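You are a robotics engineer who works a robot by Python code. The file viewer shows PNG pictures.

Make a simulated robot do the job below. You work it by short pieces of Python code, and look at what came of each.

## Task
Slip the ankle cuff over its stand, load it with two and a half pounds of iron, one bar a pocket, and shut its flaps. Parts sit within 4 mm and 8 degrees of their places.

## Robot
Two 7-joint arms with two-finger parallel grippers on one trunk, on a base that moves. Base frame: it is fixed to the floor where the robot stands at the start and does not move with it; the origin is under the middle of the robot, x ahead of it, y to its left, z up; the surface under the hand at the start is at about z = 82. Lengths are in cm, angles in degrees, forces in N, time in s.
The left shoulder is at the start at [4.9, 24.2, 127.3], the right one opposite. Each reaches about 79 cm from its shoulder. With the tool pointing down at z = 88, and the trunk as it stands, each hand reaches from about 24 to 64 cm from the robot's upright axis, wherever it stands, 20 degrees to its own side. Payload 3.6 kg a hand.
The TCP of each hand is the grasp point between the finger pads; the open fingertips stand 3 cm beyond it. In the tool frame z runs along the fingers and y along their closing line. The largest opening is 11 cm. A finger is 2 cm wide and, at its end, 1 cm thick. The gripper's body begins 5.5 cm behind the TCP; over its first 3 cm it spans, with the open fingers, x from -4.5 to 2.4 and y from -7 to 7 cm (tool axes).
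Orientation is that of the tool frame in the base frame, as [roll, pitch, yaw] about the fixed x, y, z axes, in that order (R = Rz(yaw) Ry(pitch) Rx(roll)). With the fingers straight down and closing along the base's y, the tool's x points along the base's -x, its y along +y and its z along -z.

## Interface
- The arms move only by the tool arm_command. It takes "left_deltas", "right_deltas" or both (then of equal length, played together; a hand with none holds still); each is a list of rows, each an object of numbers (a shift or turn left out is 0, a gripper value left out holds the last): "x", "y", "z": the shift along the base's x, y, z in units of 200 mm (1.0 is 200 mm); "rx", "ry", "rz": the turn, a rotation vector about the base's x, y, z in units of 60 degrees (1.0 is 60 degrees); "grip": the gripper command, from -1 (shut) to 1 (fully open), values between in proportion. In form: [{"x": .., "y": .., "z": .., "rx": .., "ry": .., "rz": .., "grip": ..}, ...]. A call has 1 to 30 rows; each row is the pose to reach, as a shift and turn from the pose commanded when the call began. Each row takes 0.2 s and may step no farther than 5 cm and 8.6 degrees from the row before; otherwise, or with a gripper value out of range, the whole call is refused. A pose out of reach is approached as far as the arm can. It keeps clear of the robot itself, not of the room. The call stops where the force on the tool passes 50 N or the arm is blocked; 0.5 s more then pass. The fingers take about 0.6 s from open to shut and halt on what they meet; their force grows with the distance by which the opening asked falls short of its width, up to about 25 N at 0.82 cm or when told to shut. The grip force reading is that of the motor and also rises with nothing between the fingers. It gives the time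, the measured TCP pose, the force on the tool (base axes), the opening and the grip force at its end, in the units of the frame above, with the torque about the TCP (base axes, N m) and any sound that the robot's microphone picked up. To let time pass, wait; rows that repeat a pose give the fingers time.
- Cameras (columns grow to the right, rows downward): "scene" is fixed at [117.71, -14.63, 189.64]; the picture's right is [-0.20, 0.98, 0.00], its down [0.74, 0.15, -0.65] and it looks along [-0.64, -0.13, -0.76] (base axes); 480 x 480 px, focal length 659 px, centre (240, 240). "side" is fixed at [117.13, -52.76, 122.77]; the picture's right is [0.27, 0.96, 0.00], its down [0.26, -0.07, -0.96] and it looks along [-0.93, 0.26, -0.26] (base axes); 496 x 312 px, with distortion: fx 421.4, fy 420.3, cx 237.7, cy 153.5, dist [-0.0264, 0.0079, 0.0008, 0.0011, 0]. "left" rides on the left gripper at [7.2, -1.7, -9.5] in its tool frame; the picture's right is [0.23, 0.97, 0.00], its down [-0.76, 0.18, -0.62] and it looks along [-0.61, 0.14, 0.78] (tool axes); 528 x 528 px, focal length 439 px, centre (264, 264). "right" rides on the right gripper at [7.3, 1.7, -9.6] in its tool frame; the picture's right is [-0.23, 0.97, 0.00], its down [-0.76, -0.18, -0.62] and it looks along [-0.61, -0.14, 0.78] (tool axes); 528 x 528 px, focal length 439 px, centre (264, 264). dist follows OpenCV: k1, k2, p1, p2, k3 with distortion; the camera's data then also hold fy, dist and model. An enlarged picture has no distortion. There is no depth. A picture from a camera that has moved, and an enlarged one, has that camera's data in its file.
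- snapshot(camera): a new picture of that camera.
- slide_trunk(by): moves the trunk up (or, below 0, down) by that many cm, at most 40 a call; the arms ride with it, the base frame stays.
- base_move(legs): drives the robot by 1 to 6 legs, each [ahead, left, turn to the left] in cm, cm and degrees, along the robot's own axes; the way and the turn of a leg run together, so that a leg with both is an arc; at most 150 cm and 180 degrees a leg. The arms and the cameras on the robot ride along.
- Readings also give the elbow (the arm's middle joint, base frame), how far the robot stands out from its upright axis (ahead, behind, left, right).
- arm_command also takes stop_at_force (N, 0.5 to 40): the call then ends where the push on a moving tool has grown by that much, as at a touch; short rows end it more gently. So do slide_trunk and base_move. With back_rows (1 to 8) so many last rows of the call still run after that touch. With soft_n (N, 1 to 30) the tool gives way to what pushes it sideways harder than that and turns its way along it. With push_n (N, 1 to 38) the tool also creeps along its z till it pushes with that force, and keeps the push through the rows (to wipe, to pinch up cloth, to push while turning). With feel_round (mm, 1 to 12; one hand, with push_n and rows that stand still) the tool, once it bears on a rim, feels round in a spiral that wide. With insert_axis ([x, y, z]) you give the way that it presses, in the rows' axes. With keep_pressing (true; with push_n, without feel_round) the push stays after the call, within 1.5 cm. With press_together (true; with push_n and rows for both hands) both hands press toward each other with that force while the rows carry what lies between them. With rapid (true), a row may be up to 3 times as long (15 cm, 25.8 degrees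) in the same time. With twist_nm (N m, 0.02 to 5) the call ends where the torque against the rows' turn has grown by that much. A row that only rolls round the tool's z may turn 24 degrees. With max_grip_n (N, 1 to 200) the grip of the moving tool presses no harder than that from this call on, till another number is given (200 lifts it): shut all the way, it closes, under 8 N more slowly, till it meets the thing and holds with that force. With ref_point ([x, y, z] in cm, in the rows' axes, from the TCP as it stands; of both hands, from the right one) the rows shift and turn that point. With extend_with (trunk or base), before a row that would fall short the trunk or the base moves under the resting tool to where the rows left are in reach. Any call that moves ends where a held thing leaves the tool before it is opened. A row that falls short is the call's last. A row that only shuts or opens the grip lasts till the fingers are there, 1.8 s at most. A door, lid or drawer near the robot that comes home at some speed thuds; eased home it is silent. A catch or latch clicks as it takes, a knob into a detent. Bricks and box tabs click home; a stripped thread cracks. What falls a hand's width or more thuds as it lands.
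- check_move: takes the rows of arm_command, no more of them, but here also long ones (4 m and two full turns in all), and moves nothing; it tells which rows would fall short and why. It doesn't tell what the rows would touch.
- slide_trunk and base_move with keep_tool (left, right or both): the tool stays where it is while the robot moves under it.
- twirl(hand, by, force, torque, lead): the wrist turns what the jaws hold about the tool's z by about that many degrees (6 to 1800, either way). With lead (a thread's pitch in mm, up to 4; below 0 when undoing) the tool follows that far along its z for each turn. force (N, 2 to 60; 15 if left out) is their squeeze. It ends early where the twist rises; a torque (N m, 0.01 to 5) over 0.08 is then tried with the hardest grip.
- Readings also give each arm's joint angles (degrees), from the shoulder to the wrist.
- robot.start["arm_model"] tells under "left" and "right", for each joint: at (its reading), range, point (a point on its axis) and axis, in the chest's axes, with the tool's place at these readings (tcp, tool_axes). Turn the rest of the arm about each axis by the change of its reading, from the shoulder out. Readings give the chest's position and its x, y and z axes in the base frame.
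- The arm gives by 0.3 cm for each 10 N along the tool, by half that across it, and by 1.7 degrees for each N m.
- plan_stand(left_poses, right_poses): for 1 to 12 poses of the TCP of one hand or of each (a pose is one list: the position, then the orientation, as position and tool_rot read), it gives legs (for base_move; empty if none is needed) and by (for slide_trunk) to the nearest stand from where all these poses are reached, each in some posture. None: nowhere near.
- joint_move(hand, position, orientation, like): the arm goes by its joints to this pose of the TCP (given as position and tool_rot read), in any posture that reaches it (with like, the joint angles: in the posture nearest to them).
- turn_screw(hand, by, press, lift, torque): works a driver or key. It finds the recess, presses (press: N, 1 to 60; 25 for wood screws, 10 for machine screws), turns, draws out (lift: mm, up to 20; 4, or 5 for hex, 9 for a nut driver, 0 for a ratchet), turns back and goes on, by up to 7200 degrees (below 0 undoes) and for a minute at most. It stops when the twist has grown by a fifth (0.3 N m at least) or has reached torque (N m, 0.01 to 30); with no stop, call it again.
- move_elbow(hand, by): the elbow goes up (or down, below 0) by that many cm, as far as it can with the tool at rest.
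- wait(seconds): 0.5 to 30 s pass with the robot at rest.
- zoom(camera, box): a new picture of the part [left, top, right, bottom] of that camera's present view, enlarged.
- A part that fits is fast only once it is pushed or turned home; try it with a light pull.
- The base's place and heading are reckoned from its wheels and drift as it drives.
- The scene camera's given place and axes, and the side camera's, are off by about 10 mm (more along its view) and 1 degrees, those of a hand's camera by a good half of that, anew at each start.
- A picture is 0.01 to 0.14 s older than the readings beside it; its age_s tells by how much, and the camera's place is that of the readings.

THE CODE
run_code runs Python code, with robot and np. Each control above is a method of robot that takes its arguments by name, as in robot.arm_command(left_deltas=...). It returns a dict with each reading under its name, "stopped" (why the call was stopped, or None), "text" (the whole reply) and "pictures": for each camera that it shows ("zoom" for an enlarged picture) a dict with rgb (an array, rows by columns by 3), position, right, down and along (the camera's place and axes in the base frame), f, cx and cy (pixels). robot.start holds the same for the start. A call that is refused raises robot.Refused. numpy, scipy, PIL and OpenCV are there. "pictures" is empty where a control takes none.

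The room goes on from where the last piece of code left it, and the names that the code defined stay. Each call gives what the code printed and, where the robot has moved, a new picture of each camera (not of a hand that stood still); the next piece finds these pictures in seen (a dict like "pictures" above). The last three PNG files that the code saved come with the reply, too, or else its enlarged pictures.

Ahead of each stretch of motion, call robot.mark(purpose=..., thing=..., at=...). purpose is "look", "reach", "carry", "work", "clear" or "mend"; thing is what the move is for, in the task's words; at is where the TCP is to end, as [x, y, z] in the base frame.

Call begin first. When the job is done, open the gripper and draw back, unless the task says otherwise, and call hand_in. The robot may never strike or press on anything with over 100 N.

Request:
begin()

```text
The code runs in /workdir/runs/start0.
clock: 0.0
left_position: [41.14, -0.75, 120.05]
left_tool_rot: [180.0, 0.0, 180.0]
left_contact_force: [-0.4, 0.7, 1.1]
left_torque: [-0.03, 0.02, 0.0]
left_opening: 11.02
left_gripper_force: 0.1
left_joint angles: [115.5, 11.1, -93.4, 93.1, 145.5, -109.0, 116.4]
left_elbow: [34.42, 27.27, 138.22]
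right_position: [34.04, -45.67, 120.9]
right_tool_rot: [180.0, 0.0, -179.9]
right_contact_force: [1.1, -1.1, -0.8]
right_torque: [0.02, 0.0, -0.01]
right_opening: 11.0
right_gripper_force: 0.1
right_joint angles: [66.1, 85.2, -35.2, 112.2, 163.9, -154.5, 93.3]
right_elbow: [9.71, -54.94, 127.4]
trunk travel left (down, up): [-38.8, 37.5]
robot x, y, heading: [-0.27, 0.11, -0.1]
stands out: [46.9, 27.3, 32.8, 61.6]
chest position: [2.97, -0.01, 127.36]
chest axes: [[0.9967, 0.0, -0.0808], [0.0, 1.0, 0.0002], [0.0808, -0.0002, 0.9967]]
at 0 s; pictures: scene, right, left, side
```

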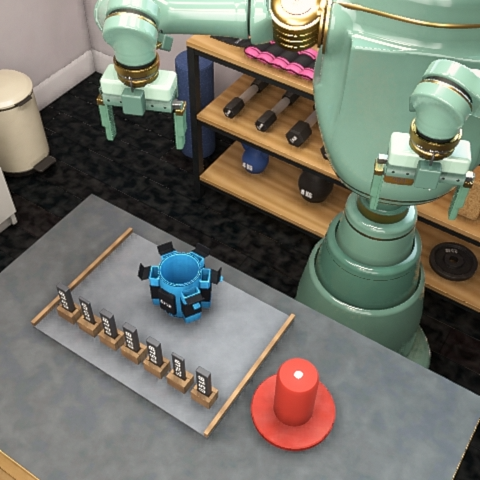

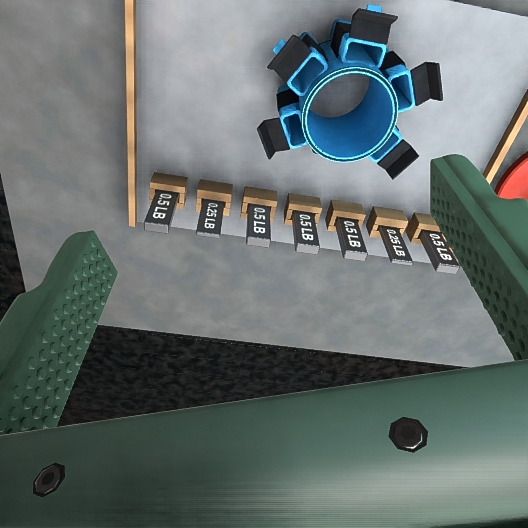

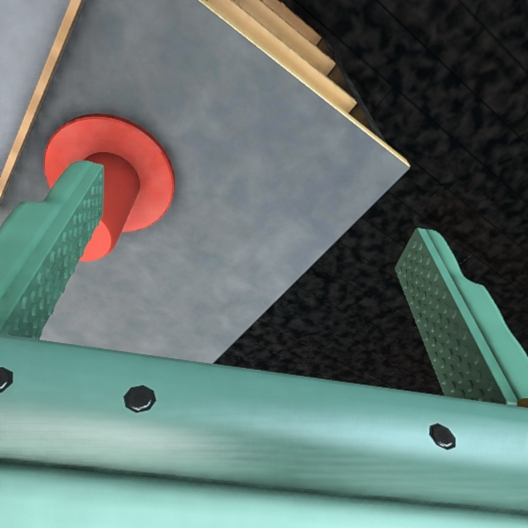

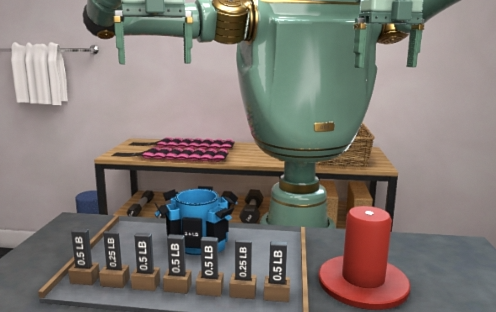

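```python
from PIL import Image
import json
print(robot.start.keys())
for k,v in robot.start['pictures'].items():
    print(k,{a:(b if a!='rgb' else b.shape) for a,b in v.items()})
def Z(cam,box,name):
    r=robot.zoom(camera=cam,box=box)
    p=r['pictures']['zoom']
    Image.fromarray(p['rgb']).save(name+'.png')
    print(name,{a:(b if a!='rgb' else b.shape) for a,b in p.items()})
    return p
z1=Z('scene',[125,225,240,340],'z1')
z2=Z('right',[245,0,455,210],'z2')
z3=Z('side',[150,175,250,275],'z3')
```

```text
dict_keys(['stopped', 'text', 'clock', 'left_position', 'left_tool_rot', 'left_contact_force', 'left_torque', 'left_opening', 'left_gripper_force', 'left_joint angles', 'left_elbow', 'right_position', 'right_tool_rot', 'right_contact_force', 'right_torque', 'right_opening', 'right_gripper_force', 'right_joint angles', 'right_elbow', 'trunk travel left (down, up)', 'robot x, y, heading', 'stands out', 'chest position', 'chest axes', 'pictures', 'arm_model'])
scene {'position': array([117.71, -14.63, 189.64]), 'right': array([-0.1979,  0.9802,  0.    ]), 'down': array([ 0.7408,  0.1496, -0.6549]), 'along': array([-0.6419, -0.1296, -0.7557]), 'f': 659.4, 'cx': 240.0, 'cy': 240.0, 'age_s': 0.096, 'rgb': (480, 480, 3)}
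right {'position': array([ 26.78, -44.  , 130.55]), 'right': array([ 0.2247,  0.9744, -0.001 ]), 'down': array([ 0.7625, -0.1752,  0.6228]), 'along': array([ 0.6066, -0.1407, -0.7824]), 'f': 438.9, 'cx': 264.0, 'cy': 264.0, 'age_s': 0.049, 'rgb': (528, 528, 3)}
left {'position': array([ 34.06,  -2.43, 129.56]), 'right': array([-2.281e-01,  9.736e-01,  7.000e-04]), 'down': array([0.7619, 0.1781, 0.6228]), 'along': array([ 0.6062,  0.1426, -0.7824]), 'f': 438.9, 'cx': 264.0, 'cy': 264.0, 'age_s': 0.042, 'rgb': (528, 528, 3)}
side {'position': array([117.13, -52.76, 122.77]), 'right': array([0.2652, 0.9642, 0.    ]), 'down': array([ 0.255 , -0.0701, -0.9644]), 'along': array([-0.9299,  0.2558, -0.2644]), 'f': 421.4, 'cx': 237.7, 'cy': 153.5, 'fy': 420.3, 'dist': array([-0.0264,  0.0079,  0.0008,  0.0011,  0.    ]), 'model': 'radial', 'age_s': 0.053, 'rgb': (312, 496, 3)}
z1 {'position': array([117.71, -14.63, 189.64]), 'right': array([-0.1979,  0.9802,  0.    ]), 'down': array([ 0.7408,  0.1496, -0.6549]), 'along': array([-0.6419, -0.1296, -0.7557]), 'f': 2752.3, 'cx': 480.0, 'cy': 62.6, 'age_s': 0.096, 'rgb': (480, 480, 3)}
z2 {'position': array([ 26.78, -44.  , 130.55]), 'right': array([ 0.2247,  0.9744, -0.001 ]), 'down': array([ 0.7625, -0.1752,  0.6228]), 'along': array([ 0.6066, -0.1407, -0.7824]), 'f': 1103.6, 'cx': 47.8, 'cy': 663.8, 'age_s': 0.049, 'rgb': (528, 528, 3)}
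z3 {'position': array([117.13, -52.76, 122.77]), 'right': array([0.2652, 0.9642, 0.    ]), 'down': array([ 0.255 , -0.0701, -0.9644]), 'along': array([-0.9299,  0.2558, -0.2644]), 'f': 1304.5, 'cx': 365.1, 'cy': -66.8, 'age_s': 0.053, 'rgb': (312, 496, 3)}
at 0 s; pictures: z1.png, z2.png, z3.png
```

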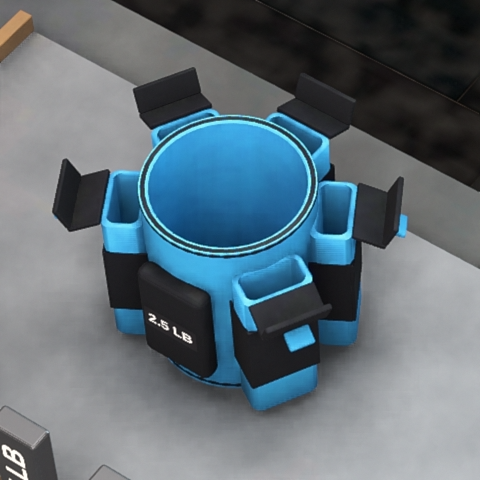

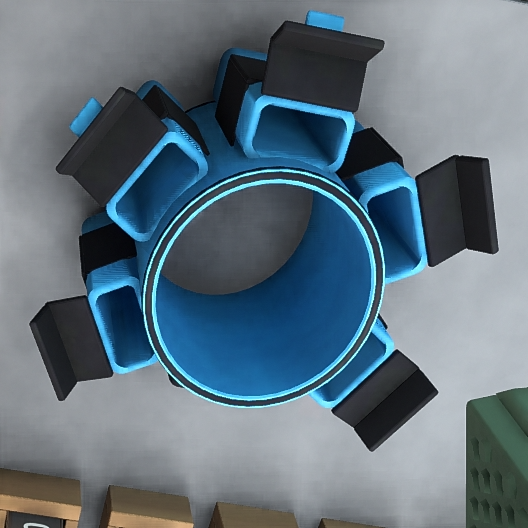

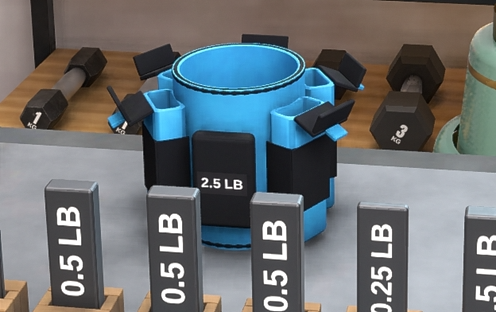

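```python
z4=Z('side',[55,215,185,305],'z4')
z5=Z('side',[175,220,305,310],'z5')
z6=Z('side',[300,190,430,312],'z6')
```

```text
z4 {'position': array([117.13, -52.76, 122.77]), 'right': array([0.2652, 0.9642, 0.    ]), 'down': array([ 0.255 , -0.0701, -0.9644]), 'along': array([-0.9299,  0.2558, -0.2644]), 'f': 1437.2, 'cx': 652.2, 'cy': -210.5, 'age_s': 0.053, 'rgb': (312, 496, 3)}
z5 {'position': array([117.13, -52.76, 122.77]), 'right': array([0.2652, 0.9642, 0.    ]), 'down': array([ 0.255 , -0.0701, -0.9644]), 'along': array([-0.9299,  0.2558, -0.2644]), 'f': 1446.6, 'cx': 240.3, 'cy': -229.0, 'age_s': 0.053, 'rgb': (312, 496, 3)}
z6 {'position': array([117.13, -52.76, 122.77]), 'right': array([0.2652, 0.9642, 0.    ]), 'down': array([ 0.255 , -0.0701, -0.9644]), 'along': array([-0.9299,  0.2558, -0.2644]), 'f': 1064.9, 'cx': -75.2, 'cy': -92.5, 'age_s': 0.053, 'rgb': (312, 496, 3)}
at 0 s; pictures: z4.png, z5.png, z6.png
```

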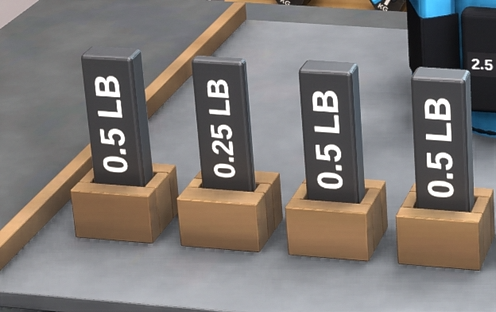

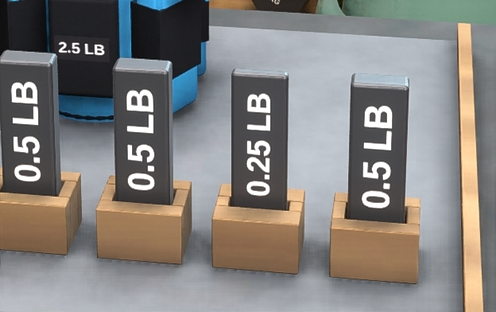

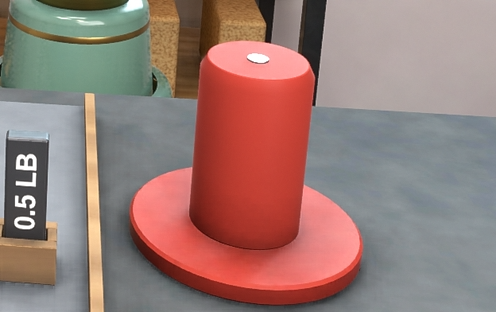

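```python
z7=Z('scene',[235,340,355,460],'z7')
z8=Z('right',[135,140,305,310],'z8')
z9=Z('right',[295,150,465,320],'z9')
```

```text
z7 {'position': array([117.71, -14.63, 189.64]), 'right': array([-0.1979,  0.9802,  0.    ]), 'down': array([ 0.7408,  0.1496, -0.6549]), 'along': array([-0.6419, -0.1296, -0.7557]), 'f': 2637.6, 'cx': 20.0, 'cy': -400.0, 'age_s': 0.096, 'rgb': (480, 480, 3)}
z8 {'position': array([ 26.78, -44.  , 130.55]), 'right': array([ 0.2247,  0.9744, -0.001 ]), 'down': array([ 0.7625, -0.1752,  0.6228]), 'along': array([ 0.6066, -0.1407, -0.7824]), 'f': 1363.2, 'cx': 400.7, 'cy': 385.1, 'age_s': 0.049, 'rgb': (528, 528, 3)}
z9 {'position': array([ 26.78, -44.  , 130.55]), 'right': array([ 0.2247,  0.9744, -0.001 ]), 'down': array([ 0.7625, -0.1752,  0.6228]), 'along': array([ 0.6066, -0.1407, -0.7824]), 'f': 1363.2, 'cx': -96.3, 'cy': 354.1, 'age_s': 0.049, 'rgb': (528, 528, 3)}
at 0 s; pictures: z7.png, z8.png, z9.png
```

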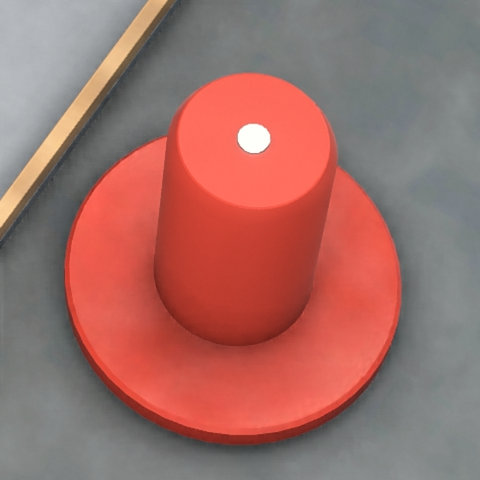

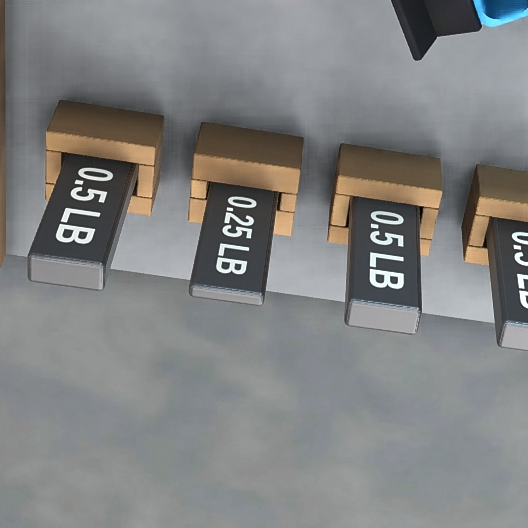

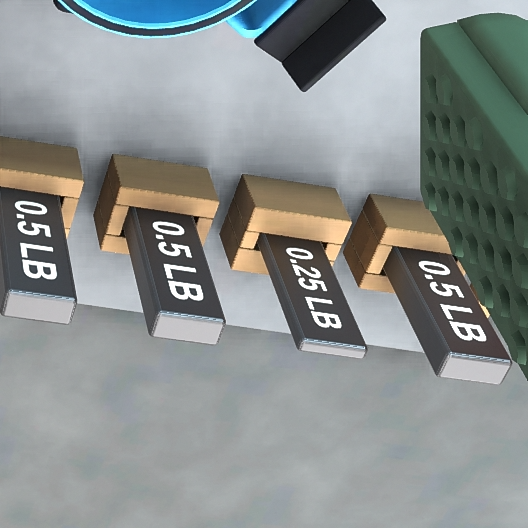

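```python
import cv2
from scipy.optimize import least_squares
from scipy.spatial.transform import Rotation as Rot
def ray(p,u,v):
    fy=p.get('fy',p['f'])
    x=(u-p['cx'])/p['f']; y=(v-p['cy'])/fy
    if 'dist' in p:
        K=np.array([[p['f'],0,p['cx']],[0,fy,p['cy']],[0,0,1.]])
        x,y=cv2.undistortPoints(np.array([[[u,v]]],float),K,np.array(p['dist']))[0,0]
    d=np.array(p['right'])*x+np.array(p['down'])*y+np.array(p['along'])
    return np.array(p['position'],float),d/np.linalg.norm(d)
def proj(p,X):
    X=np.atleast_2d(X)-np.array(p['position'])
    z=X@np.array(p['along']); x=X@np.array(p['right'])/z; y=X@np.array(p['down'])/z
    if 'dist' in p:
        k1,k2,p1,p2,k3=p['dist']; r2=x*x+y*y; s=1+k1*r2+k2*r2*r2+k3*r2**3
        x,y=x*s+2*p1*x*y+p2*(r2+2*x*x), y*s+p1*(r2+2*y*y)+2*p2*x*y
    return np.stack([p['cx']+p['f']*x,p['cy']+p.get('fy',p['f'])*y],-1)
def tri(*obs):
    A=np.zeros((3,3));b=np.zeros(3);R=[]
    for p,u,v in obs:
        o,d=ray(p,u,v);M=np.eye(3)-np.outer(d,d);A+=M;b+=M@o;R.append((o,M))
    X=np.linalg.solve(A,b)
    return X,[round(float(np.linalg.norm(M@(X-o))),2) for o,M in R]
def onz(p,u,v,z):
    o,d=ray(p,u,v);return o+d*(z-o[2])/d[2]
np.set_printoptions(precision=2,suppress=True,linewidth=150)
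print('stand top',tri((z7,254,138),(z6,258,59)))
print('cuff',tri((z1,228,184),(z2,263,288),(z3,238,66)))
print('bar1',tri((z8,67,272),(z4,110,53)))
print('bar3',tri((z8,383,317),(z4,329,66)))
print('bar7',tri((z9,474,369),(z5,380,80)))
z10=Z('scene',[45,275,145,375],'z10')
z11=Z('scene',[125,320,225,420],'z11')
z12=Z('left',[30,100,200,270],'z12')
```

```text
stand top (array([ 63.8 , -16.22,  96.03]), [0.47, 0.47])
cuff (array([ 42.71, -40.43,  92.55]), [1.66, 1.12, 1.12])
bar1 (array([ 49.25, -60.94,  92.24]), [0.17, 0.17])
bar3 (array([ 53.4 , -50.92,  92.26]), [0.11, 0.11])
bar7 (array([ 61.81, -30.96,  92.17]), [0.06, 0.06])
z10 {'position': array([117.71, -14.63, 189.64]), 'right': array([-0.2 ,  0.98,  0.  ]), 'down': array([ 0.74,  0.15, -0.65]), 'along': array([-0.64, -0.13, -0.76]), 'f': 3165.1, 'cx': 936.0, 'cy': -168.0, 'age_s': 0.096, 'rgb': (480, 480, 3)}
z11 {'position': array([117.71, -14.63, 189.64]), 'right': array([-0.2 ,  0.98,  0.  ]), 'down': array([ 0.74,  0.15, -0.65]), 'along': array([-0.64, -0.13, -0.76]), 'f': 3165.1, 'cx': 552.0, 'cy': -384.0, 'age_s': 0.096, 'rgb': (480, 480, 3)}
z12 {'position': array([ 34.06,  -2.43, 129.56]), 'right': array([-0.23,  0.97,  0.  ]), 'down': array([0.76, 0.18, 0.62]), 'along': array([ 0.61,  0.14, -0.78]), 'f': 1363.2, 'cx': 726.8, 'cy': 509.4, 'age_s': 0.042, 'rgb': (528, 528, 3)}
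at 0 s; pictures: z10.png, z11.png, z12.png
```

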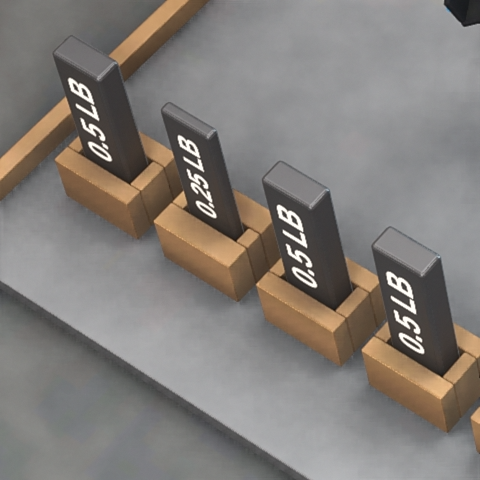

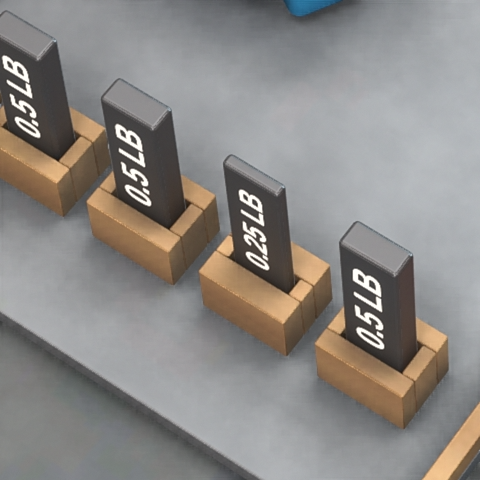

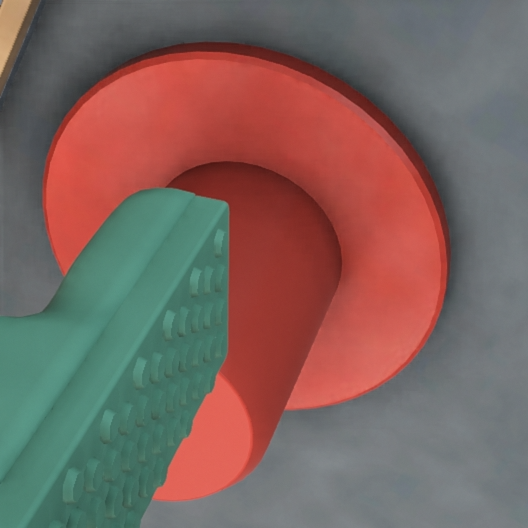

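```python
z13=Z('scene',[90,70,200,180],'z13')
z14=Z('scene',[365,130,480,245],'z14')
z15=Z('side',[100,5,210,75],'z15')
```

```text
z13 {'position': array([117.71, -14.63, 189.64]), 'right': array([-0.2 ,  0.98,  0.  ]), 'down': array([ 0.74,  0.15, -0.65]), 'along': array([-0.64, -0.13, -0.76]), 'f': 2877.4, 'cx': 654.5, 'cy': 741.8, 'age_s': 0.096, 'rgb': (480, 480, 3)}
z14 {'position': array([117.71, -14.63, 189.64]), 'right': array([-0.2 ,  0.98,  0.  ]), 'down': array([ 0.74,  0.15, -0.65]), 'along': array([-0.64, -0.13, -0.76]), 'f': 2752.3, 'cx': -521.7, 'cy': 459.1, 'age_s': 0.096, 'rgb': (480, 480, 3)}
z15 {'position': array([117.13, -52.76, 122.77]), 'right': array([0.27, 0.96, 0.  ]), 'down': array([ 0.26, -0.07, -0.96]), 'along': array([-0.93,  0.26, -0.26]), 'f': 1845.1, 'cx': 612.4, 'cy': 656.8, 'age_s': 0.053, 'rgb': (312, 496, 3)}
at 0 s; pictures: z13.png, z14.png, z15.png
```

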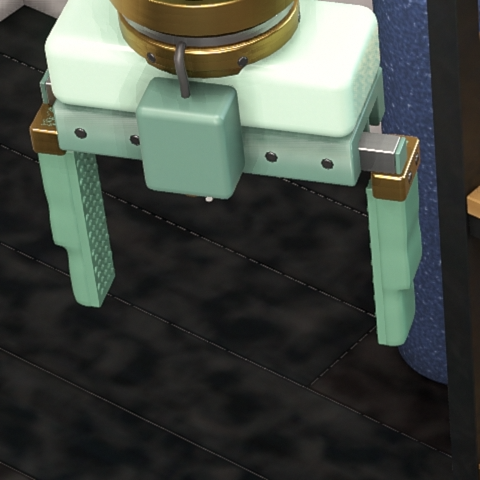

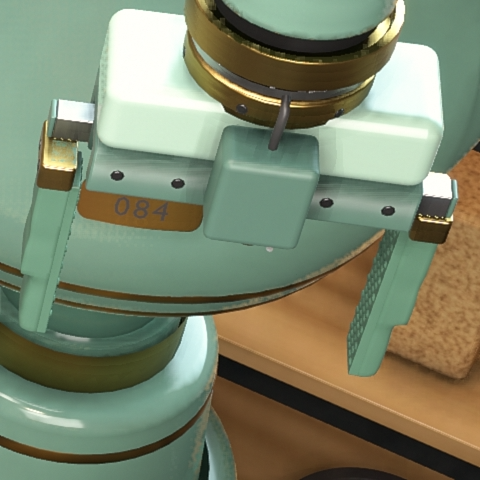

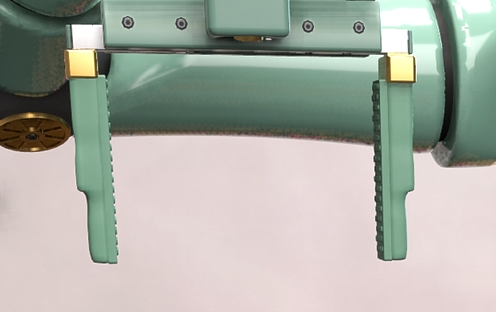

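```python
z16=Z('side',[335,5,445,75],'z16')
z17=Z('side',[160,180,243,232],'z17')
z18=Z('right',[320,0,420,100],'z18')
```

```text
z16 {'position': array([117.13, -52.76, 122.77]), 'right': array([0.27, 0.96, 0.  ]), 'down': array([ 0.26, -0.07, -0.96]), 'along': array([-0.93,  0.26, -0.26]), 'f': 1840.8, 'cx': -421.1, 'cy': 656.3, 'age_s': 0.053, 'rgb': (312, 496, 3)}
z17 {'position': array([117.13, -52.76, 122.77]), 'right': array([0.27, 0.96, 0.  ]), 'down': array([ 0.26, -0.07, -0.96]), 'along': array([-0.93,  0.26, -0.26]), 'f': 2509.9, 'cx': 463.9, 'cy': -158.1, 'age_s': 0.053, 'rgb': (312, 496, 3)}
z18 {'position': array([ 26.78, -44.  , 130.55]), 'right': array([ 0.22,  0.97, -0.  ]), 'down': array([ 0.76, -0.18,  0.62]), 'along': array([ 0.61, -0.14, -0.78]), 'f': 2317.5, 'cx': -295.7, 'cy': 1393.9, 'age_s': 0.049, 'rgb': (528, 528, 3)}
at 0 s; pictures: z16.png, z17.png, z18.png
```

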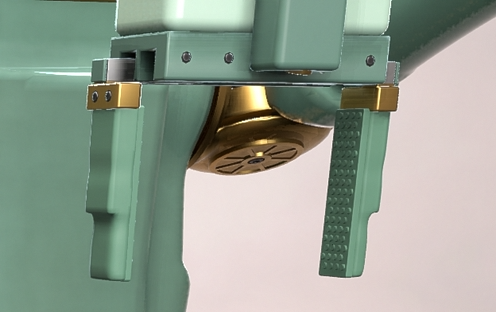

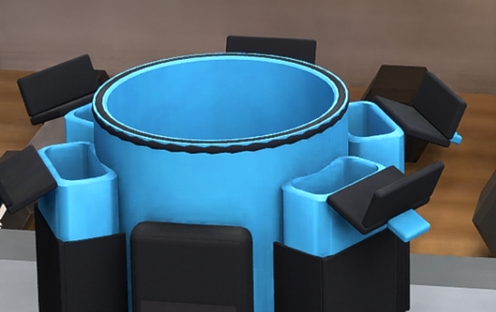

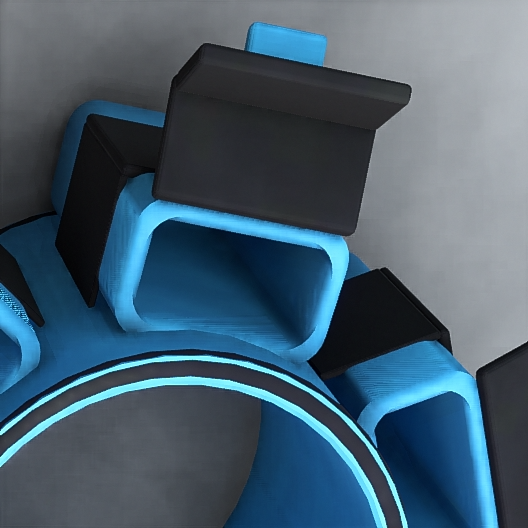

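```python
S0=robot.start
def toolR(rpy): return Rot.from_euler('xyz',rpy,degrees=True).as_matrix()
def tag(p,cam,st=None):
    p['cam']=cam
    if cam in('left','right'):
        p['tp']=np.array(st[cam+'_position'],float); p['tR']=toolR(st[cam+'_tool_rot'])
    return p
for p in (z1,z7,z10,z11,z13,z14): tag(p,'scene')
for p in (z3,z4,z5,z6,z15,z16,z17): tag(p,'side')
for p in (z2,z8,z9,z18): tag(p,'right',S0)
tag(z12,'left',S0)
P0={k:tag(dict(v),k,S0) for k,v in S0['pictures'].items()}
CAL={c:np.zeros(6) for c in ('scene','side','left','right')}
def cor(p,cal=None):
    c=(cal or CAL)[p['cam']]
    B=np.array([p['right'],p['down'],p['along']],float).T
    q=dict(p); q['position']=np.array(p['position'])+B@c[:3]
    B2=B@Rot.from_rotvec(np.radians(c[3:])).as_matrix()
    q['right'],q['down'],q['along']=B2.T
    return q
def show(p,curves,name,scale=2,pts=None,box=None):
    im=cv2.resize(p['rgb'],None,fx=scale,fy=scale,interpolation=cv2.INTER_CUBIC).copy()
    q=cor(p)
    for C in curves:
        uv=proj(q,C)*scale-0.5
        cv2.polylines(im,[np.round(uv*16).astype(np.int32)],False,(255,255,0),1,cv2.LINE_AA,4)
    if pts is not None:
        for u,v in pts: cv2.circle(im,(int(u*scale),int(v*scale)),2,(255,0,255),-1)
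    if box is not None: im=im[int(box[1]*scale):int(box[3]*scale),int(box[0]*scale):int(box[2]*scale)]
    Image.fromarray(im).save(name+'.png')
def circ(c,r,n=90,a0=0,a1=360):
    a=np.radians(np.linspace(a0,a1,n));return np.stack([c[0]+r*np.cos(a),c[1]+r*np.sin(a),np.full(n,c[2])],1)
# hand camera check with own fingers
for cam in('right','left'):
    p=P0[cam]
    cs=[]
    for s in(-1,1):
        L=np.array([[1,s*5.5,-3],[1,s*5.5,3],[-1,s*5.5,3],[-1,s*5.5,-3]])
        cs.append(p['tp']+L@p['tR'].T)
        L=np.array([[1,s*5.5,3],[1,s*6.5,3],[1,s*6.5,0]])
        cs.append(p['tp']+L@p['tR'].T)
    show(p,cs,'f_'+cam,2)
# rim: dark ring between the cyan lines
def rimpts(p,c,r,w=8,n=120):
    from scipy.ndimage import map_coordinates,gaussian_filter
    g=gaussian_filter(p['rgb'].astype(float),(0.7,0.7,0))
    return g
print(onz(P0['scene'],93,195,82),onz(P0['scene'],479,398,82))
```

```text
[ 19.56 -68.88  82.  ] [54.48 16.22 82.  ]
at 0 s; pictures: f_right.png, f_left.png
```

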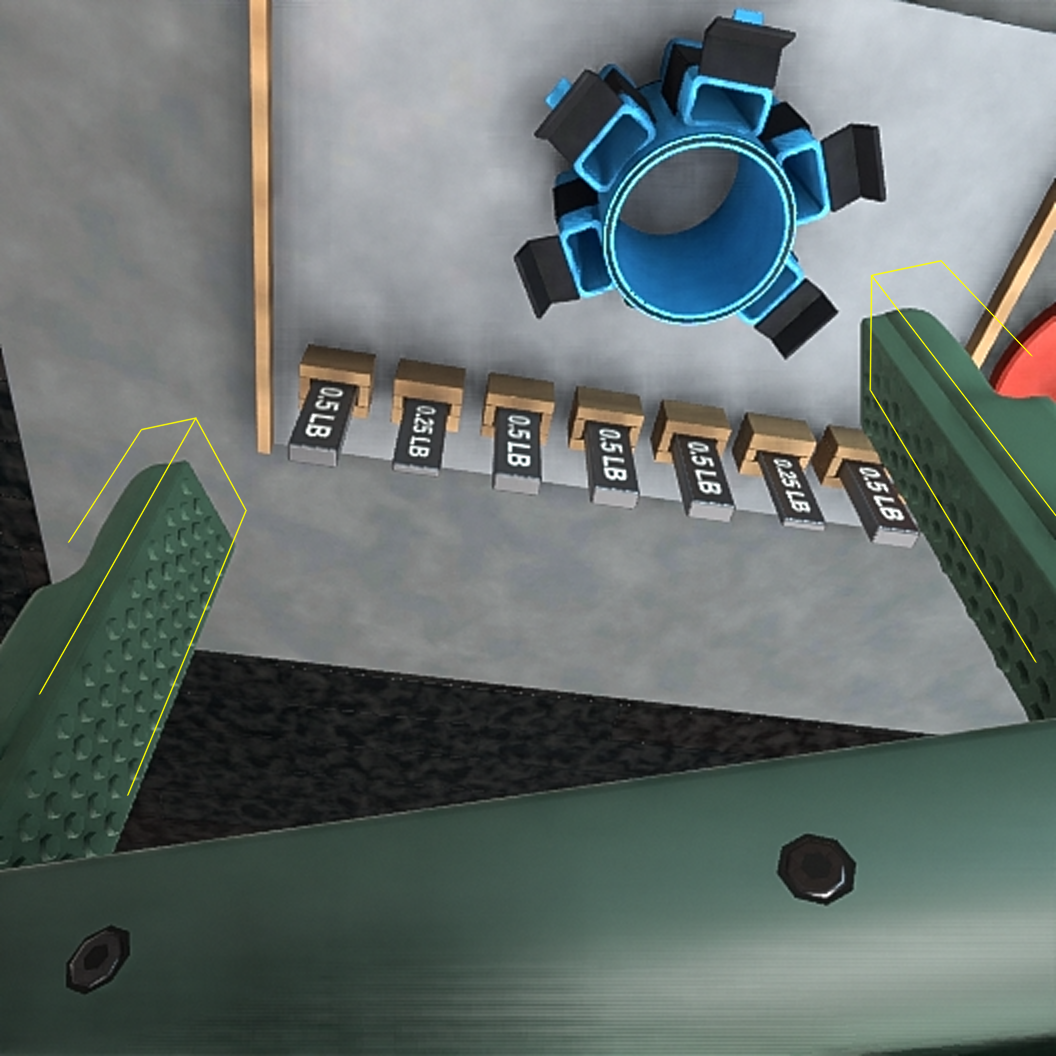

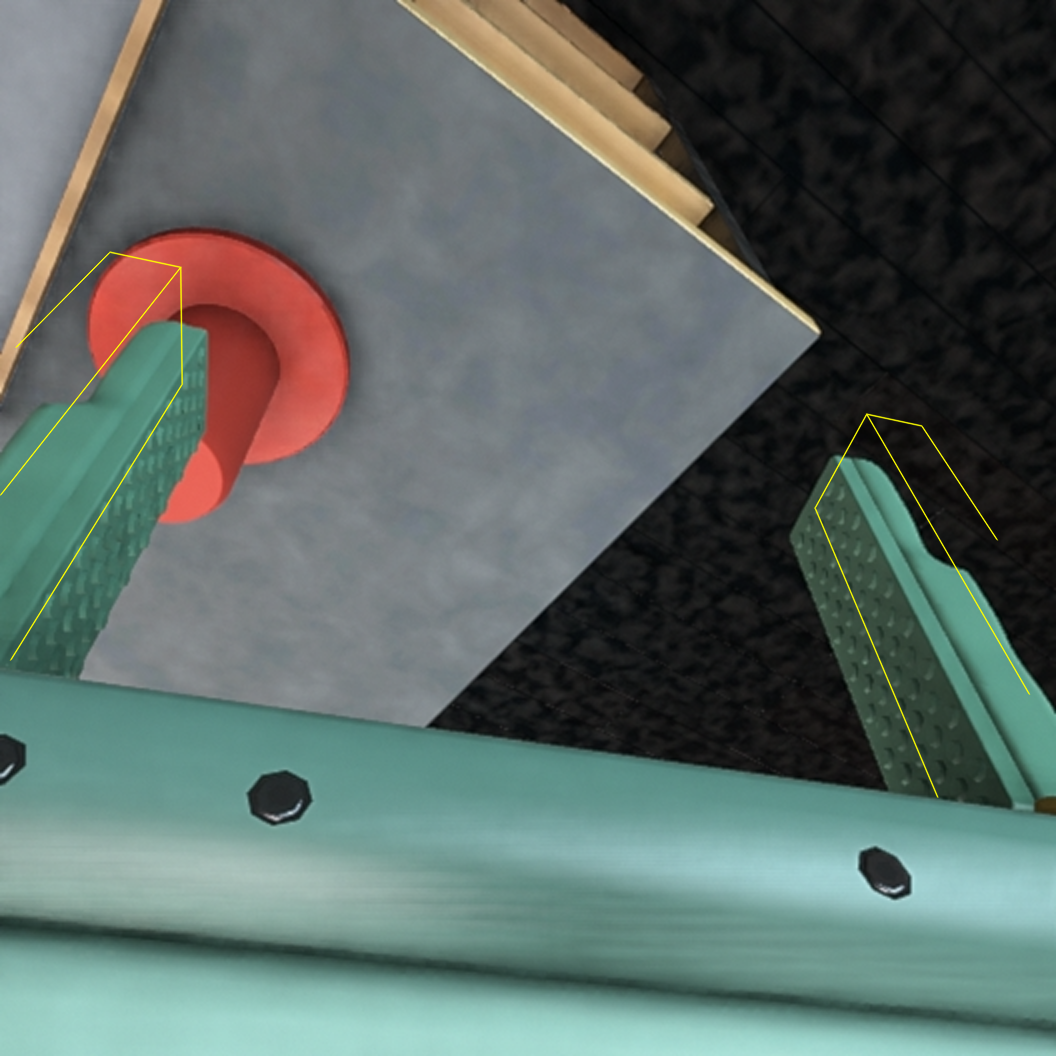

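```python
from scipy.ndimage import map_coordinates,gaussian_filter
# point observations: name -> list of (pic,u,v)
OBS={
'b1':[(z8,67,272),(z4,110,53),(z10,86,59)],
'b2':[(z8,227,296),(z4,219,59),(z10,189,120)],
'b3':[(z8,383,317),(z4,329,66),(z10,296,185)],
'b4':[(z9,39,307),(z4,441,73),(z10,406,251)],
'b5':[(z9,188,328),(z5,143,64),(z11,136,103)],
'b6':[(z9,333,349),(z5,261,72),(z11,255,174)],
'b7':[(z9,474,369),(z5,380,80),(z11,376,249)],
'dot':[(z7,254,138.5),(z6,258,59)],
}
# finger corners: (pic, hand, state, side(tool y sign), xside(+1 camera side), u,v, sigma px)
FO=[(P0['right'],'right',S0,-1,1,93,230.5,1.5),(P0['right'],'right',S0,-1,-1,117.5,271.5,1.5),(P0['right'],'right',S0,1,1,431,160,1.5),(P0['right'],'right',S0,1,-1,431,212,3),
(P0['left'],'left',S0,-1,1,103,166.5,1.5),(P0['left'],'left',S0,-1,-1,103,218.5,3),(P0['left'],'left',S0,1,1,418,228,1.5),(P0['left'],'left',S0,1,-1,395,270,1.5),
(z15,'right',S0,-1,-1,115,263,2),(z15,'right',S0,1,-1,384,260,2),(z16,'left',S0,-1,-1,131,281,2),(z16,'left',S0,1,-1,346,277,2),(z16,'left',S0,1,1,319,275,2),
(z13,'right',S0,-1,-1,101,306,2),(z13,'right',S0,-1,1,115,274,2),(z13,'right',S0,1,-1,378,344,2),(z14,'left',S0,-1,-1,45,332,2),(z14,'left',S0,1,-1,349,375,2)]
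def snap(p,C,fun,w=6,mode='max',sig=0.8,cal=None):
    uv=proj(cor(p,cal) if 'cam' in p else p,C); t=np.gradient(uv,axis=0); t/=np.linalg.norm(t,axis=1)[:,None]; n=np.stack([t[:,1],-t[:,0]],1)
    g=gaussian_filter(fun(p['rgb'].astype(float)),sig); s=np.arange(-w,w+.01,.1); out=[]
    for a,b in zip(uv,n):
        q=a+s[:,None]*b
        if q.min()<1 or q[:,0].max()>g.shape[1]-1 or q[:,1].max()>g.shape[0]-1: continue
        v=map_coordinates(g,[q[:,1]-.5,q[:,0]-.5],order=3)
        if mode=='grad': v=np.abs(np.gradient(v))
        if mode=='rise': v=np.gradient(v)
        if mode=='fall': v=-np.gradient(v)
        i=np.argmax(v)
        if 0<i<len(s)-1: out.append(q[i])
    return np.array(out)
def ell(c,a,b,ang,n=60):
    t=np.linspace(0,2*np.pi,n,endpoint=False);R=np.array([[np.cos(ang),-np.sin(ang)],[np.sin(ang),np.cos(ang)]])
    return np.array(c)+np.stack([a*np.cos(t),b*np.sin(t)],1)@R.T
def fitcirc(p,pts,z,cal=None):
    q=cor(p,cal);X=np.array([onz(q,u,v,z) for u,v in pts])
    r=least_squares(lambda x:np.hypot(X[:,0]-x[0],X[:,1]-x[1])-x[2],[*X[:,:2].mean(0),4],loss='soft_l1',f_scale=.03)
    return r.x,np.std(r.fun)
CIR={'rim':[]}
for p,init in((z1,[(142,187),(228,119),(314,181),(228,251)]),(z2,[(149,310),(274,175),(378,270),(250,402)]),(z17,[(99,103),(220,57),(343,96),(225,143)])):
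    x,_=fitcirc(p,init,92.5)
    for it in range(3):
        pts=snap(p,circ([x[0],x[1],92.5],x[2],72,0,355),lambda a:-a[...,1],w=3 if it else 4)
        x,sd=fitcirc(p,pts,92.5)
    X=np.array([onz(cor(p),u,v,92.5) for u,v in pts]);e=np.abs(np.hypot(X[:,0]-x[0],X[:,1]-x[1])-x[2]);pts=pts[e<0.1]
    print(x,sd,len(pts)); CIR['rim'].append((p,pts))
    show(p,[circ([x[0],x[1],92.5],x[2])],'r_'+p['cam'],2,pts)
```

```text
[ 44.49 -40.99   3.83] 0.017175255422572252 72
[ 42.   -39.89   4.  ] 0.021593721343803874 71
[ 39.43 -39.79   4.03] 0.021581639648825517 64
at 0 s; pictures: r_scene.png, r_right.png, r_side.png
```

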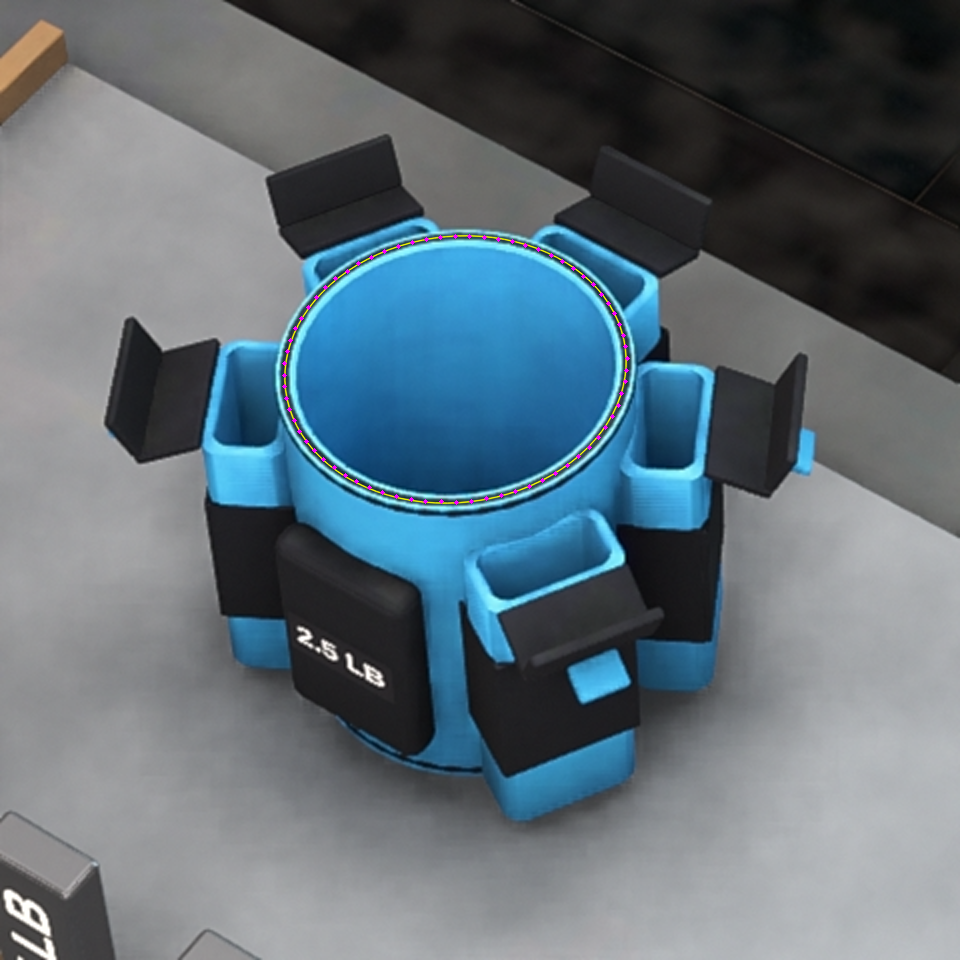

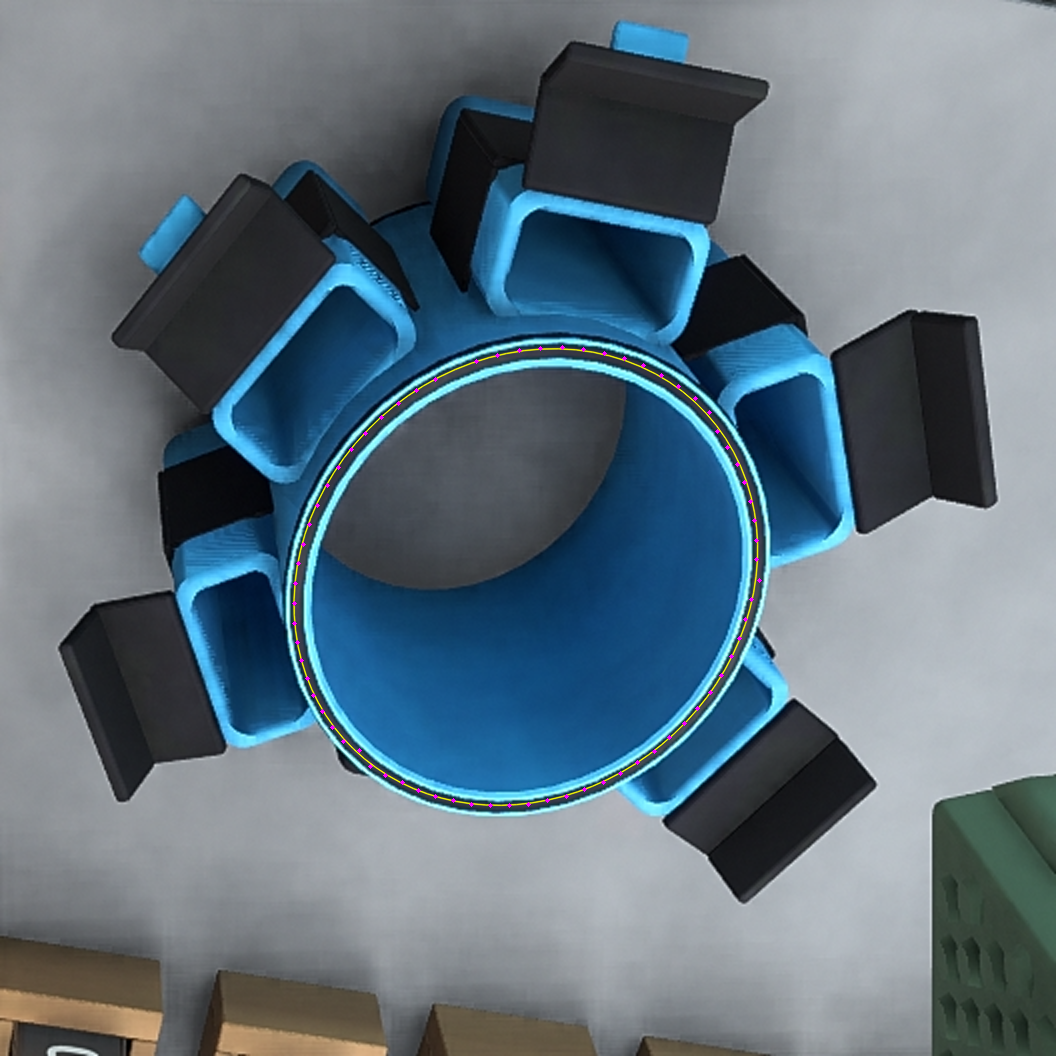

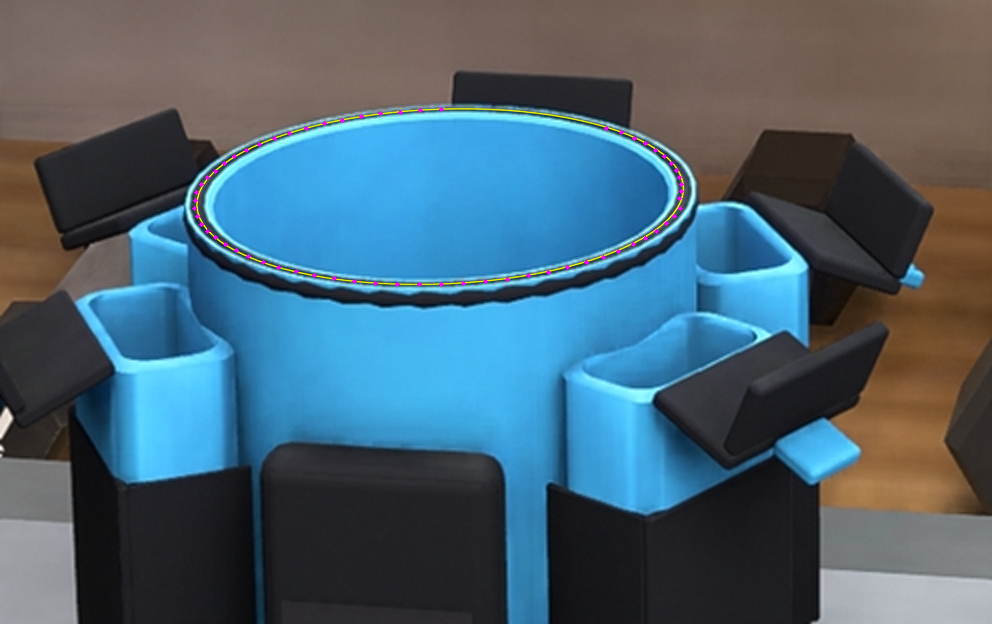

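```python
def h(p,u,v): return (p,u/2,v/2)
OBS.update({
'Bccw':[h(z2,972,319),h(z1,804,356),h(z17,858,144)],'Bcw':[h(z2,992,504),h(z17,931,207)],
'Accw':[h(z2,573,47),h(z1,605,148),h(z17,456,73)],'Acw':[h(z2,765,86),h(z1,709,199),h(z17,631,82)],
'Ecw':[h(z2,243,179),h(z1,388,137),h(z17,174,111)],'Eccw':[h(z2,116,337),h(z1,269,179),h(z17,37,161)],
'Dcw':[h(z2,64,647),h(z1,132,320)],'Dccw':[h(z2,123,797),h(z1,109,424)],
'Cccw':[h(z2,873,784),h(z1,659,611),h(z17,884,327)],'Ccw':[h(z2,744,899),h(z1,524,662),h(z17,753,387)]})
CIR['ptop']=[(z7,np.array([(177,135),(185,108),(210,83),(252,73),(298,86),(324,115),(331,145),(319,180),(290,202),(254,208),(215,198),(187,172)])),
 (z6,np.array([(207,55),(215,46),(242,41),(275,45),(302,56),(310,67),(297,77),(270,79),(238,74),(214,64)])),
 (z12,np.array([(222,373),(241,396),(252,428),(251,458),(238,482),(212,495),(180,500)]))]
CIR['pbot']=[(z7,np.array([(155,272),(163,305),(190,333),(232,346),(275,336),(302,312)])),
 (z6,np.array([(190,213),(200,230),(228,244),(258,249),(285,245),(298,234)])),
 (z12,np.array([(180,174),(205,164),(228,162),(265,169),(300,189),(327,218),(341,255)]))]
CIRP={'rim':[42.3,-40,92.5,3.95],'ptop':[63.8,-16.2,96,3.1],'pbot':[63.8,-16.2,83.5,3.5]}
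PT={}
FG=np.array([0.9,-0.9,5.5,2.6])
def BA(verbose=True):
    global CAL,FG
    names=list(OBS); cn=list(CIR); cams=list(CAL)
    for n in names:
        if n not in PT: PT[n]=tri(*[(cor(o[0]),o[1],o[2]) for o in OBS[n]])[0]
    x0=np.concatenate([CAL[c] for c in cams]+[FG]+[PT[n] for n in names]+[CIRP[n] for n in cn])
    def un(x):
        cal={c:x[6*i:6*i+6] for i,c in enumerate(cams)};k=24;fg=x[k:k+4];k+=4
        pt={n:x[k+3*i:k+3*i+3] for i,n in enumerate(names)};k+=3*len(names)
        ci={n:x[k+4*i:k+4*i+4] for i,n in enumerate(cn)}
        return cal,fg,pt,ci
    def res(x,dbg=False):
        cal,fg,pt,ci=un(x);r=[];cache={}
        def C(p):
            if id(p) not in cache: cache[id(p)]=cor(p,cal)
            return cache[id(p)]
        for c in cams:
            s=1 if c in('scene','side') else .55
            r+=list(cal[c]/(np.array([.7,.7,1.2,.7,.7,.7])*s))
        r+=list((fg-[.95,-.95,5.5,2.9])/[.15,.15,.15,.4]); r.append((fg[0]+fg[1])/.1)
        for n in names:
            for o in OBS[n]:
                e=(proj(C(o[0]),pt[n])[0]-o[1:3])/(o[3] if len(o)>3 else 1.3); r+=list(e)
                if dbg and np.abs(e).max()>2: print(n,o[0]['cam'],e)
        for p,hd,st,sy,sx,u,v,sg in FO:
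            X=np.array(st[hd+'_position'])+toolR(st[hd+'_tool_rot'])@np.array([fg[0] if sx>0 else fg[1],sy*(fg[2]-5.5+st[hd+'_opening']/2),fg[3]])
            e=(proj(C(p),X)[0]-[u,v])/sg; r+=list(e)
            if dbg and np.abs(e).max()>2: print('finger',p['cam'],hd,sy,sx,e)
        for n in cn:
            c=ci[n]
            for p,pts in CIR[n]:
                q=C(p); uv=proj(q,circ(c,c[3],181)); d=uv[1:]-uv[:-1]; mid=(uv[1:]+uv[:-1])/2
                j=np.argmin(((pts[:,None]-mid[None])**2).sum(2),1); dd=d[j]/np.linalg.norm(d[j],axis=1)[:,None]
                e=(pts-mid[j]); e=e[:,0]*dd[:,1]-e[:,1]*dd[:,0]
                r+=list(e/(1.0*max(1,np.sqrt(len(pts)/12))))
                if dbg: print(n,p['cam'],'rms',np.sqrt((e**2).mean()).round(2))
        if 'dot' in pt:
            r+=list((ci['ptop'][:2]-ci['pbot'][:2])/.03)+list((ci['ptop'][:3]-pt['dot']+[0,0,.05])/.05)
        bs=np.array([pt['b%d'%i] for i in range(1,8)]); r+=list((bs[:,2]-bs[:,2].mean())/.04)
        return np.array(r)
    s=least_squares(res,x0,loss='soft_l1',f_scale=1.5)
    cal,fg,pt,ci=un(s.x); CAL.update(cal); FG=fg; PT.update(pt); CIRP.update(ci)
    sd=np.sqrt(np.diag(np.linalg.inv(s.jac.T@s.jac))); c2,f2,p2,i2=un(sd)
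    if verbose:
        res(s.x,True); print('cost',s.cost,len(s.fun))
        for c in cams: print(c,CAL[c],c2[c])
        print('fg',FG,f2)
        for n in names: print(n,PT[n],p2[n])
        for n in cn: print(n,CIRP[n],i2[n])
BA()
```

```text
Ccw scene [ 2.83 -0.12]
rim scene rms 0.16
rim right rms 0.63
rim side rms 0.45
ptop scene rms 0.7
ptop side rms 0.57
ptop left rms 1.23
pbot scene rms 0.77
pbot side rms 0.19
pbot left rms 0.42
cost 35.74268080609734 432
scene [-0.1  -1.43 -0.46  0.69  1.08  0.24] [0.29 0.36 0.25 0.16 0.14 0.08]
side [ 0.47  0.3   1.26  0.36 -0.07 -0.2 ] [0.2  0.33 0.14 0.14 0.13 0.06]
left [-0.06 -0.43 -1.58  0.24  0.42  0.52] [0.06 0.19 0.25 0.19 0.13 0.21]
right [ 0.08 -0.48 -0.28  0.11  0.3   0.19] [0.05 0.19 0.23 0.18 0.11 0.11]
fg [ 0.96 -0.99  5.58  2.84] [0.05 0.05 0.02 0.29]
b1 [ 48.62 -60.24  92.22] [0.11 0.07 0.3 ]
b2 [ 50.72 -55.27  92.25] [0.1  0.07 0.3 ]
b3 [ 52.81 -50.3   92.24] [0.1  0.06 0.3 ]
b4 [ 54.9  -45.34  92.24] [0.1  0.06 0.3 ]
b5 [ 56.99 -40.37  92.24] [0.1  0.06 0.3 ]
b6 [ 59.1  -35.38  92.24] [0.1  0.06 0.3 ]
b7 [ 61.24 -30.45  92.23] [0.1  0.07 0.3 ]
dot [ 60.43 -14.49  95.13] [0.1  0.06 0.3 ]
Bccw [ 38.58 -31.96  92.63] [0.09 0.05 0.3 ]
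Bcw [ 41.69 -31.56  92.61] [0.09 0.05 0.3 ]
Accw [ 33.28 -37.88  92.65] [0.09 0.05 0.3 ]
Acw [ 34.46 -35.07  92.64] [0.09 0.05 0.3 ]
Ecw [ 33.94 -43.    92.63] [0.09 0.05 0.3 ]
Eccw [ 35.74 -45.45  92.6 ] [0.1  0.05 0.3 ]
Dcw [ 40.54 -47.43  92.62] [0.1  0.06 0.3 ]
Dccw [ 43.56 -47.06  92.57] [0.1  0.06 0.3 ]
Cccw [ 46.4  -33.6   92.61] [0.09 0.05 0.29]
Ccw [ 48.24 -36.09  92.63] [0.1  0.06 0.29]
rim [ 41.08 -39.54  93.41   3.9 ] [0.08 0.04 0.29 0.01]
ptop [ 60.43 -14.49  95.08   3.17] [0.09 0.05 0.29 0.01]
pbot [ 60.45 -14.52  83.55   3.51] [0.1  0.06 0.3  0.03]
at 0 s; pictures: none, as the robot has not moved
```

```python
CC=CIRP['rim'][:3].copy(); PHI=-23.1
def loc(X,ang,c=None):
    c=CC if c is None else c
    a=np.radians(ang);d=np.array(X)-c
    return np.array([d[0]*np.cos(a)+d[1]*np.sin(a),-d[0]*np.sin(a)+d[1]*np.cos(a),d[2]])
def glo(L,ang,c=None):
    c=CC if c is None else c
    return np.array(L,float)@Rot.from_euler('z',ang,degrees=True).as_matrix().T+c
def T(*o): return tri(*[(cor(a[0]),a[1],a[2]) for a in o])
def ont(p,u,v,ang,t,c=None):
    o,d=ray(cor(p),u,v); lo=loc(o,ang,c); ld=loc(o+d,ang,c)-lo
    return lo+ld*(t-lo[1])/ld[1]
aB,aA,aE,aD,aC=97,157,217,277,37
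for nm,ang,ob in [
 ('B hinge ccw',aB,[h(z2,833,358),h(z1,718,367),h(z17,749,194)]),
 ('B hinge cw',aB,[h(z2,859,532),h(z1,707,479)]),
 ('B inner corner ccw',aB,[h(z2,917,316),h(z1,777,382),h(z17,826,212)]),
 ('B outer corner cw',aB,[h(z1,769,496),h(z17,899,292)]),
 ('C hinge cw',aC,[h(z2,665,822),h(z1,499,616),h(z17,655,398)]),
 ('C hinge ccw',aC,[h(z2,794,701),h(z1,627,566),h(z17,783,332)]),
 ('C tab cw',aC,[h(z1,583,701),h(z17,815,482)]),
 ('C tab ccw',aC,[h(z1,629,683),h(z17,859,455)]),
 ('A tab',aA,[h(z2,619,23)]),
 ('B pocket in outer ccw',aB,[h(z2,812,375),h(z1,700,374)]),
 ('D pocket in outer cw',aD,[h(z2,191,592),h(z1,230,349)]),
 ('D pocket in outer ccw',aD,[h(z2,234,735),h(z1,212,443),h(z17,128,360)]),
 ]:
    if len(ob)>1:
        X,e=T(*ob); print(nm,loc(X,ang),e)
def rect(r0,r1,t,z): return np.array([[r0,-t,z],[r1,-t,z],[r1,t,z],[r0,t,z],[r0,-t,z]])
cs=[]
for a in(aA,aB,aC,aD,aE):
    cs+= [glo(rect(4.15,5.75,1.45,-2.0),a)]
cs+=[circ(CC,3.68),circ(CC,4.12),circ(CC-[0,0,10.5],3.68),circ(CC-[0,0,10.5],4.12)]
show(z1,cs,'m1');show(z2,cs,'m2');show(z3,cs,'m3')
```

```text
B hinge ccw [ 5.81  1.51 -1.37] [0.04, 0.02, 0.02]
B hinge cw [ 5.84 -1.61 -1.57] [0.02, 0.02]
B inner corner ccw [ 7.23  1.54 -1.86] [0.04, 0.05, 0.03]
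B outer corner cw [ 7.28 -1.55 -2.18] [0.04, 0.04]
C hinge cw [ 5.85 -1.53 -1.49] [0.0, 0.01, 0.01]
C hinge ccw [ 5.82  1.58 -1.44] [0.03, 0.04, 0.03]
C tab cw [ 8.09 -0.5  -2.59] [0.03, 0.03]
C tab ccw [ 8.1   0.6  -2.54] [0.01, 0.01]
B pocket in outer ccw [ 5.42  1.34 -1.44] [0.01, 0.01]
D pocket in outer cw [ 5.47 -1.39 -1.53] [0.04, 0.04]
D pocket in outer ccw [ 5.51  1.4  -1.49] [0.03, 0.02, 0.03]
at 0 s; pictures: m1.png, m2.png, m3.png
```

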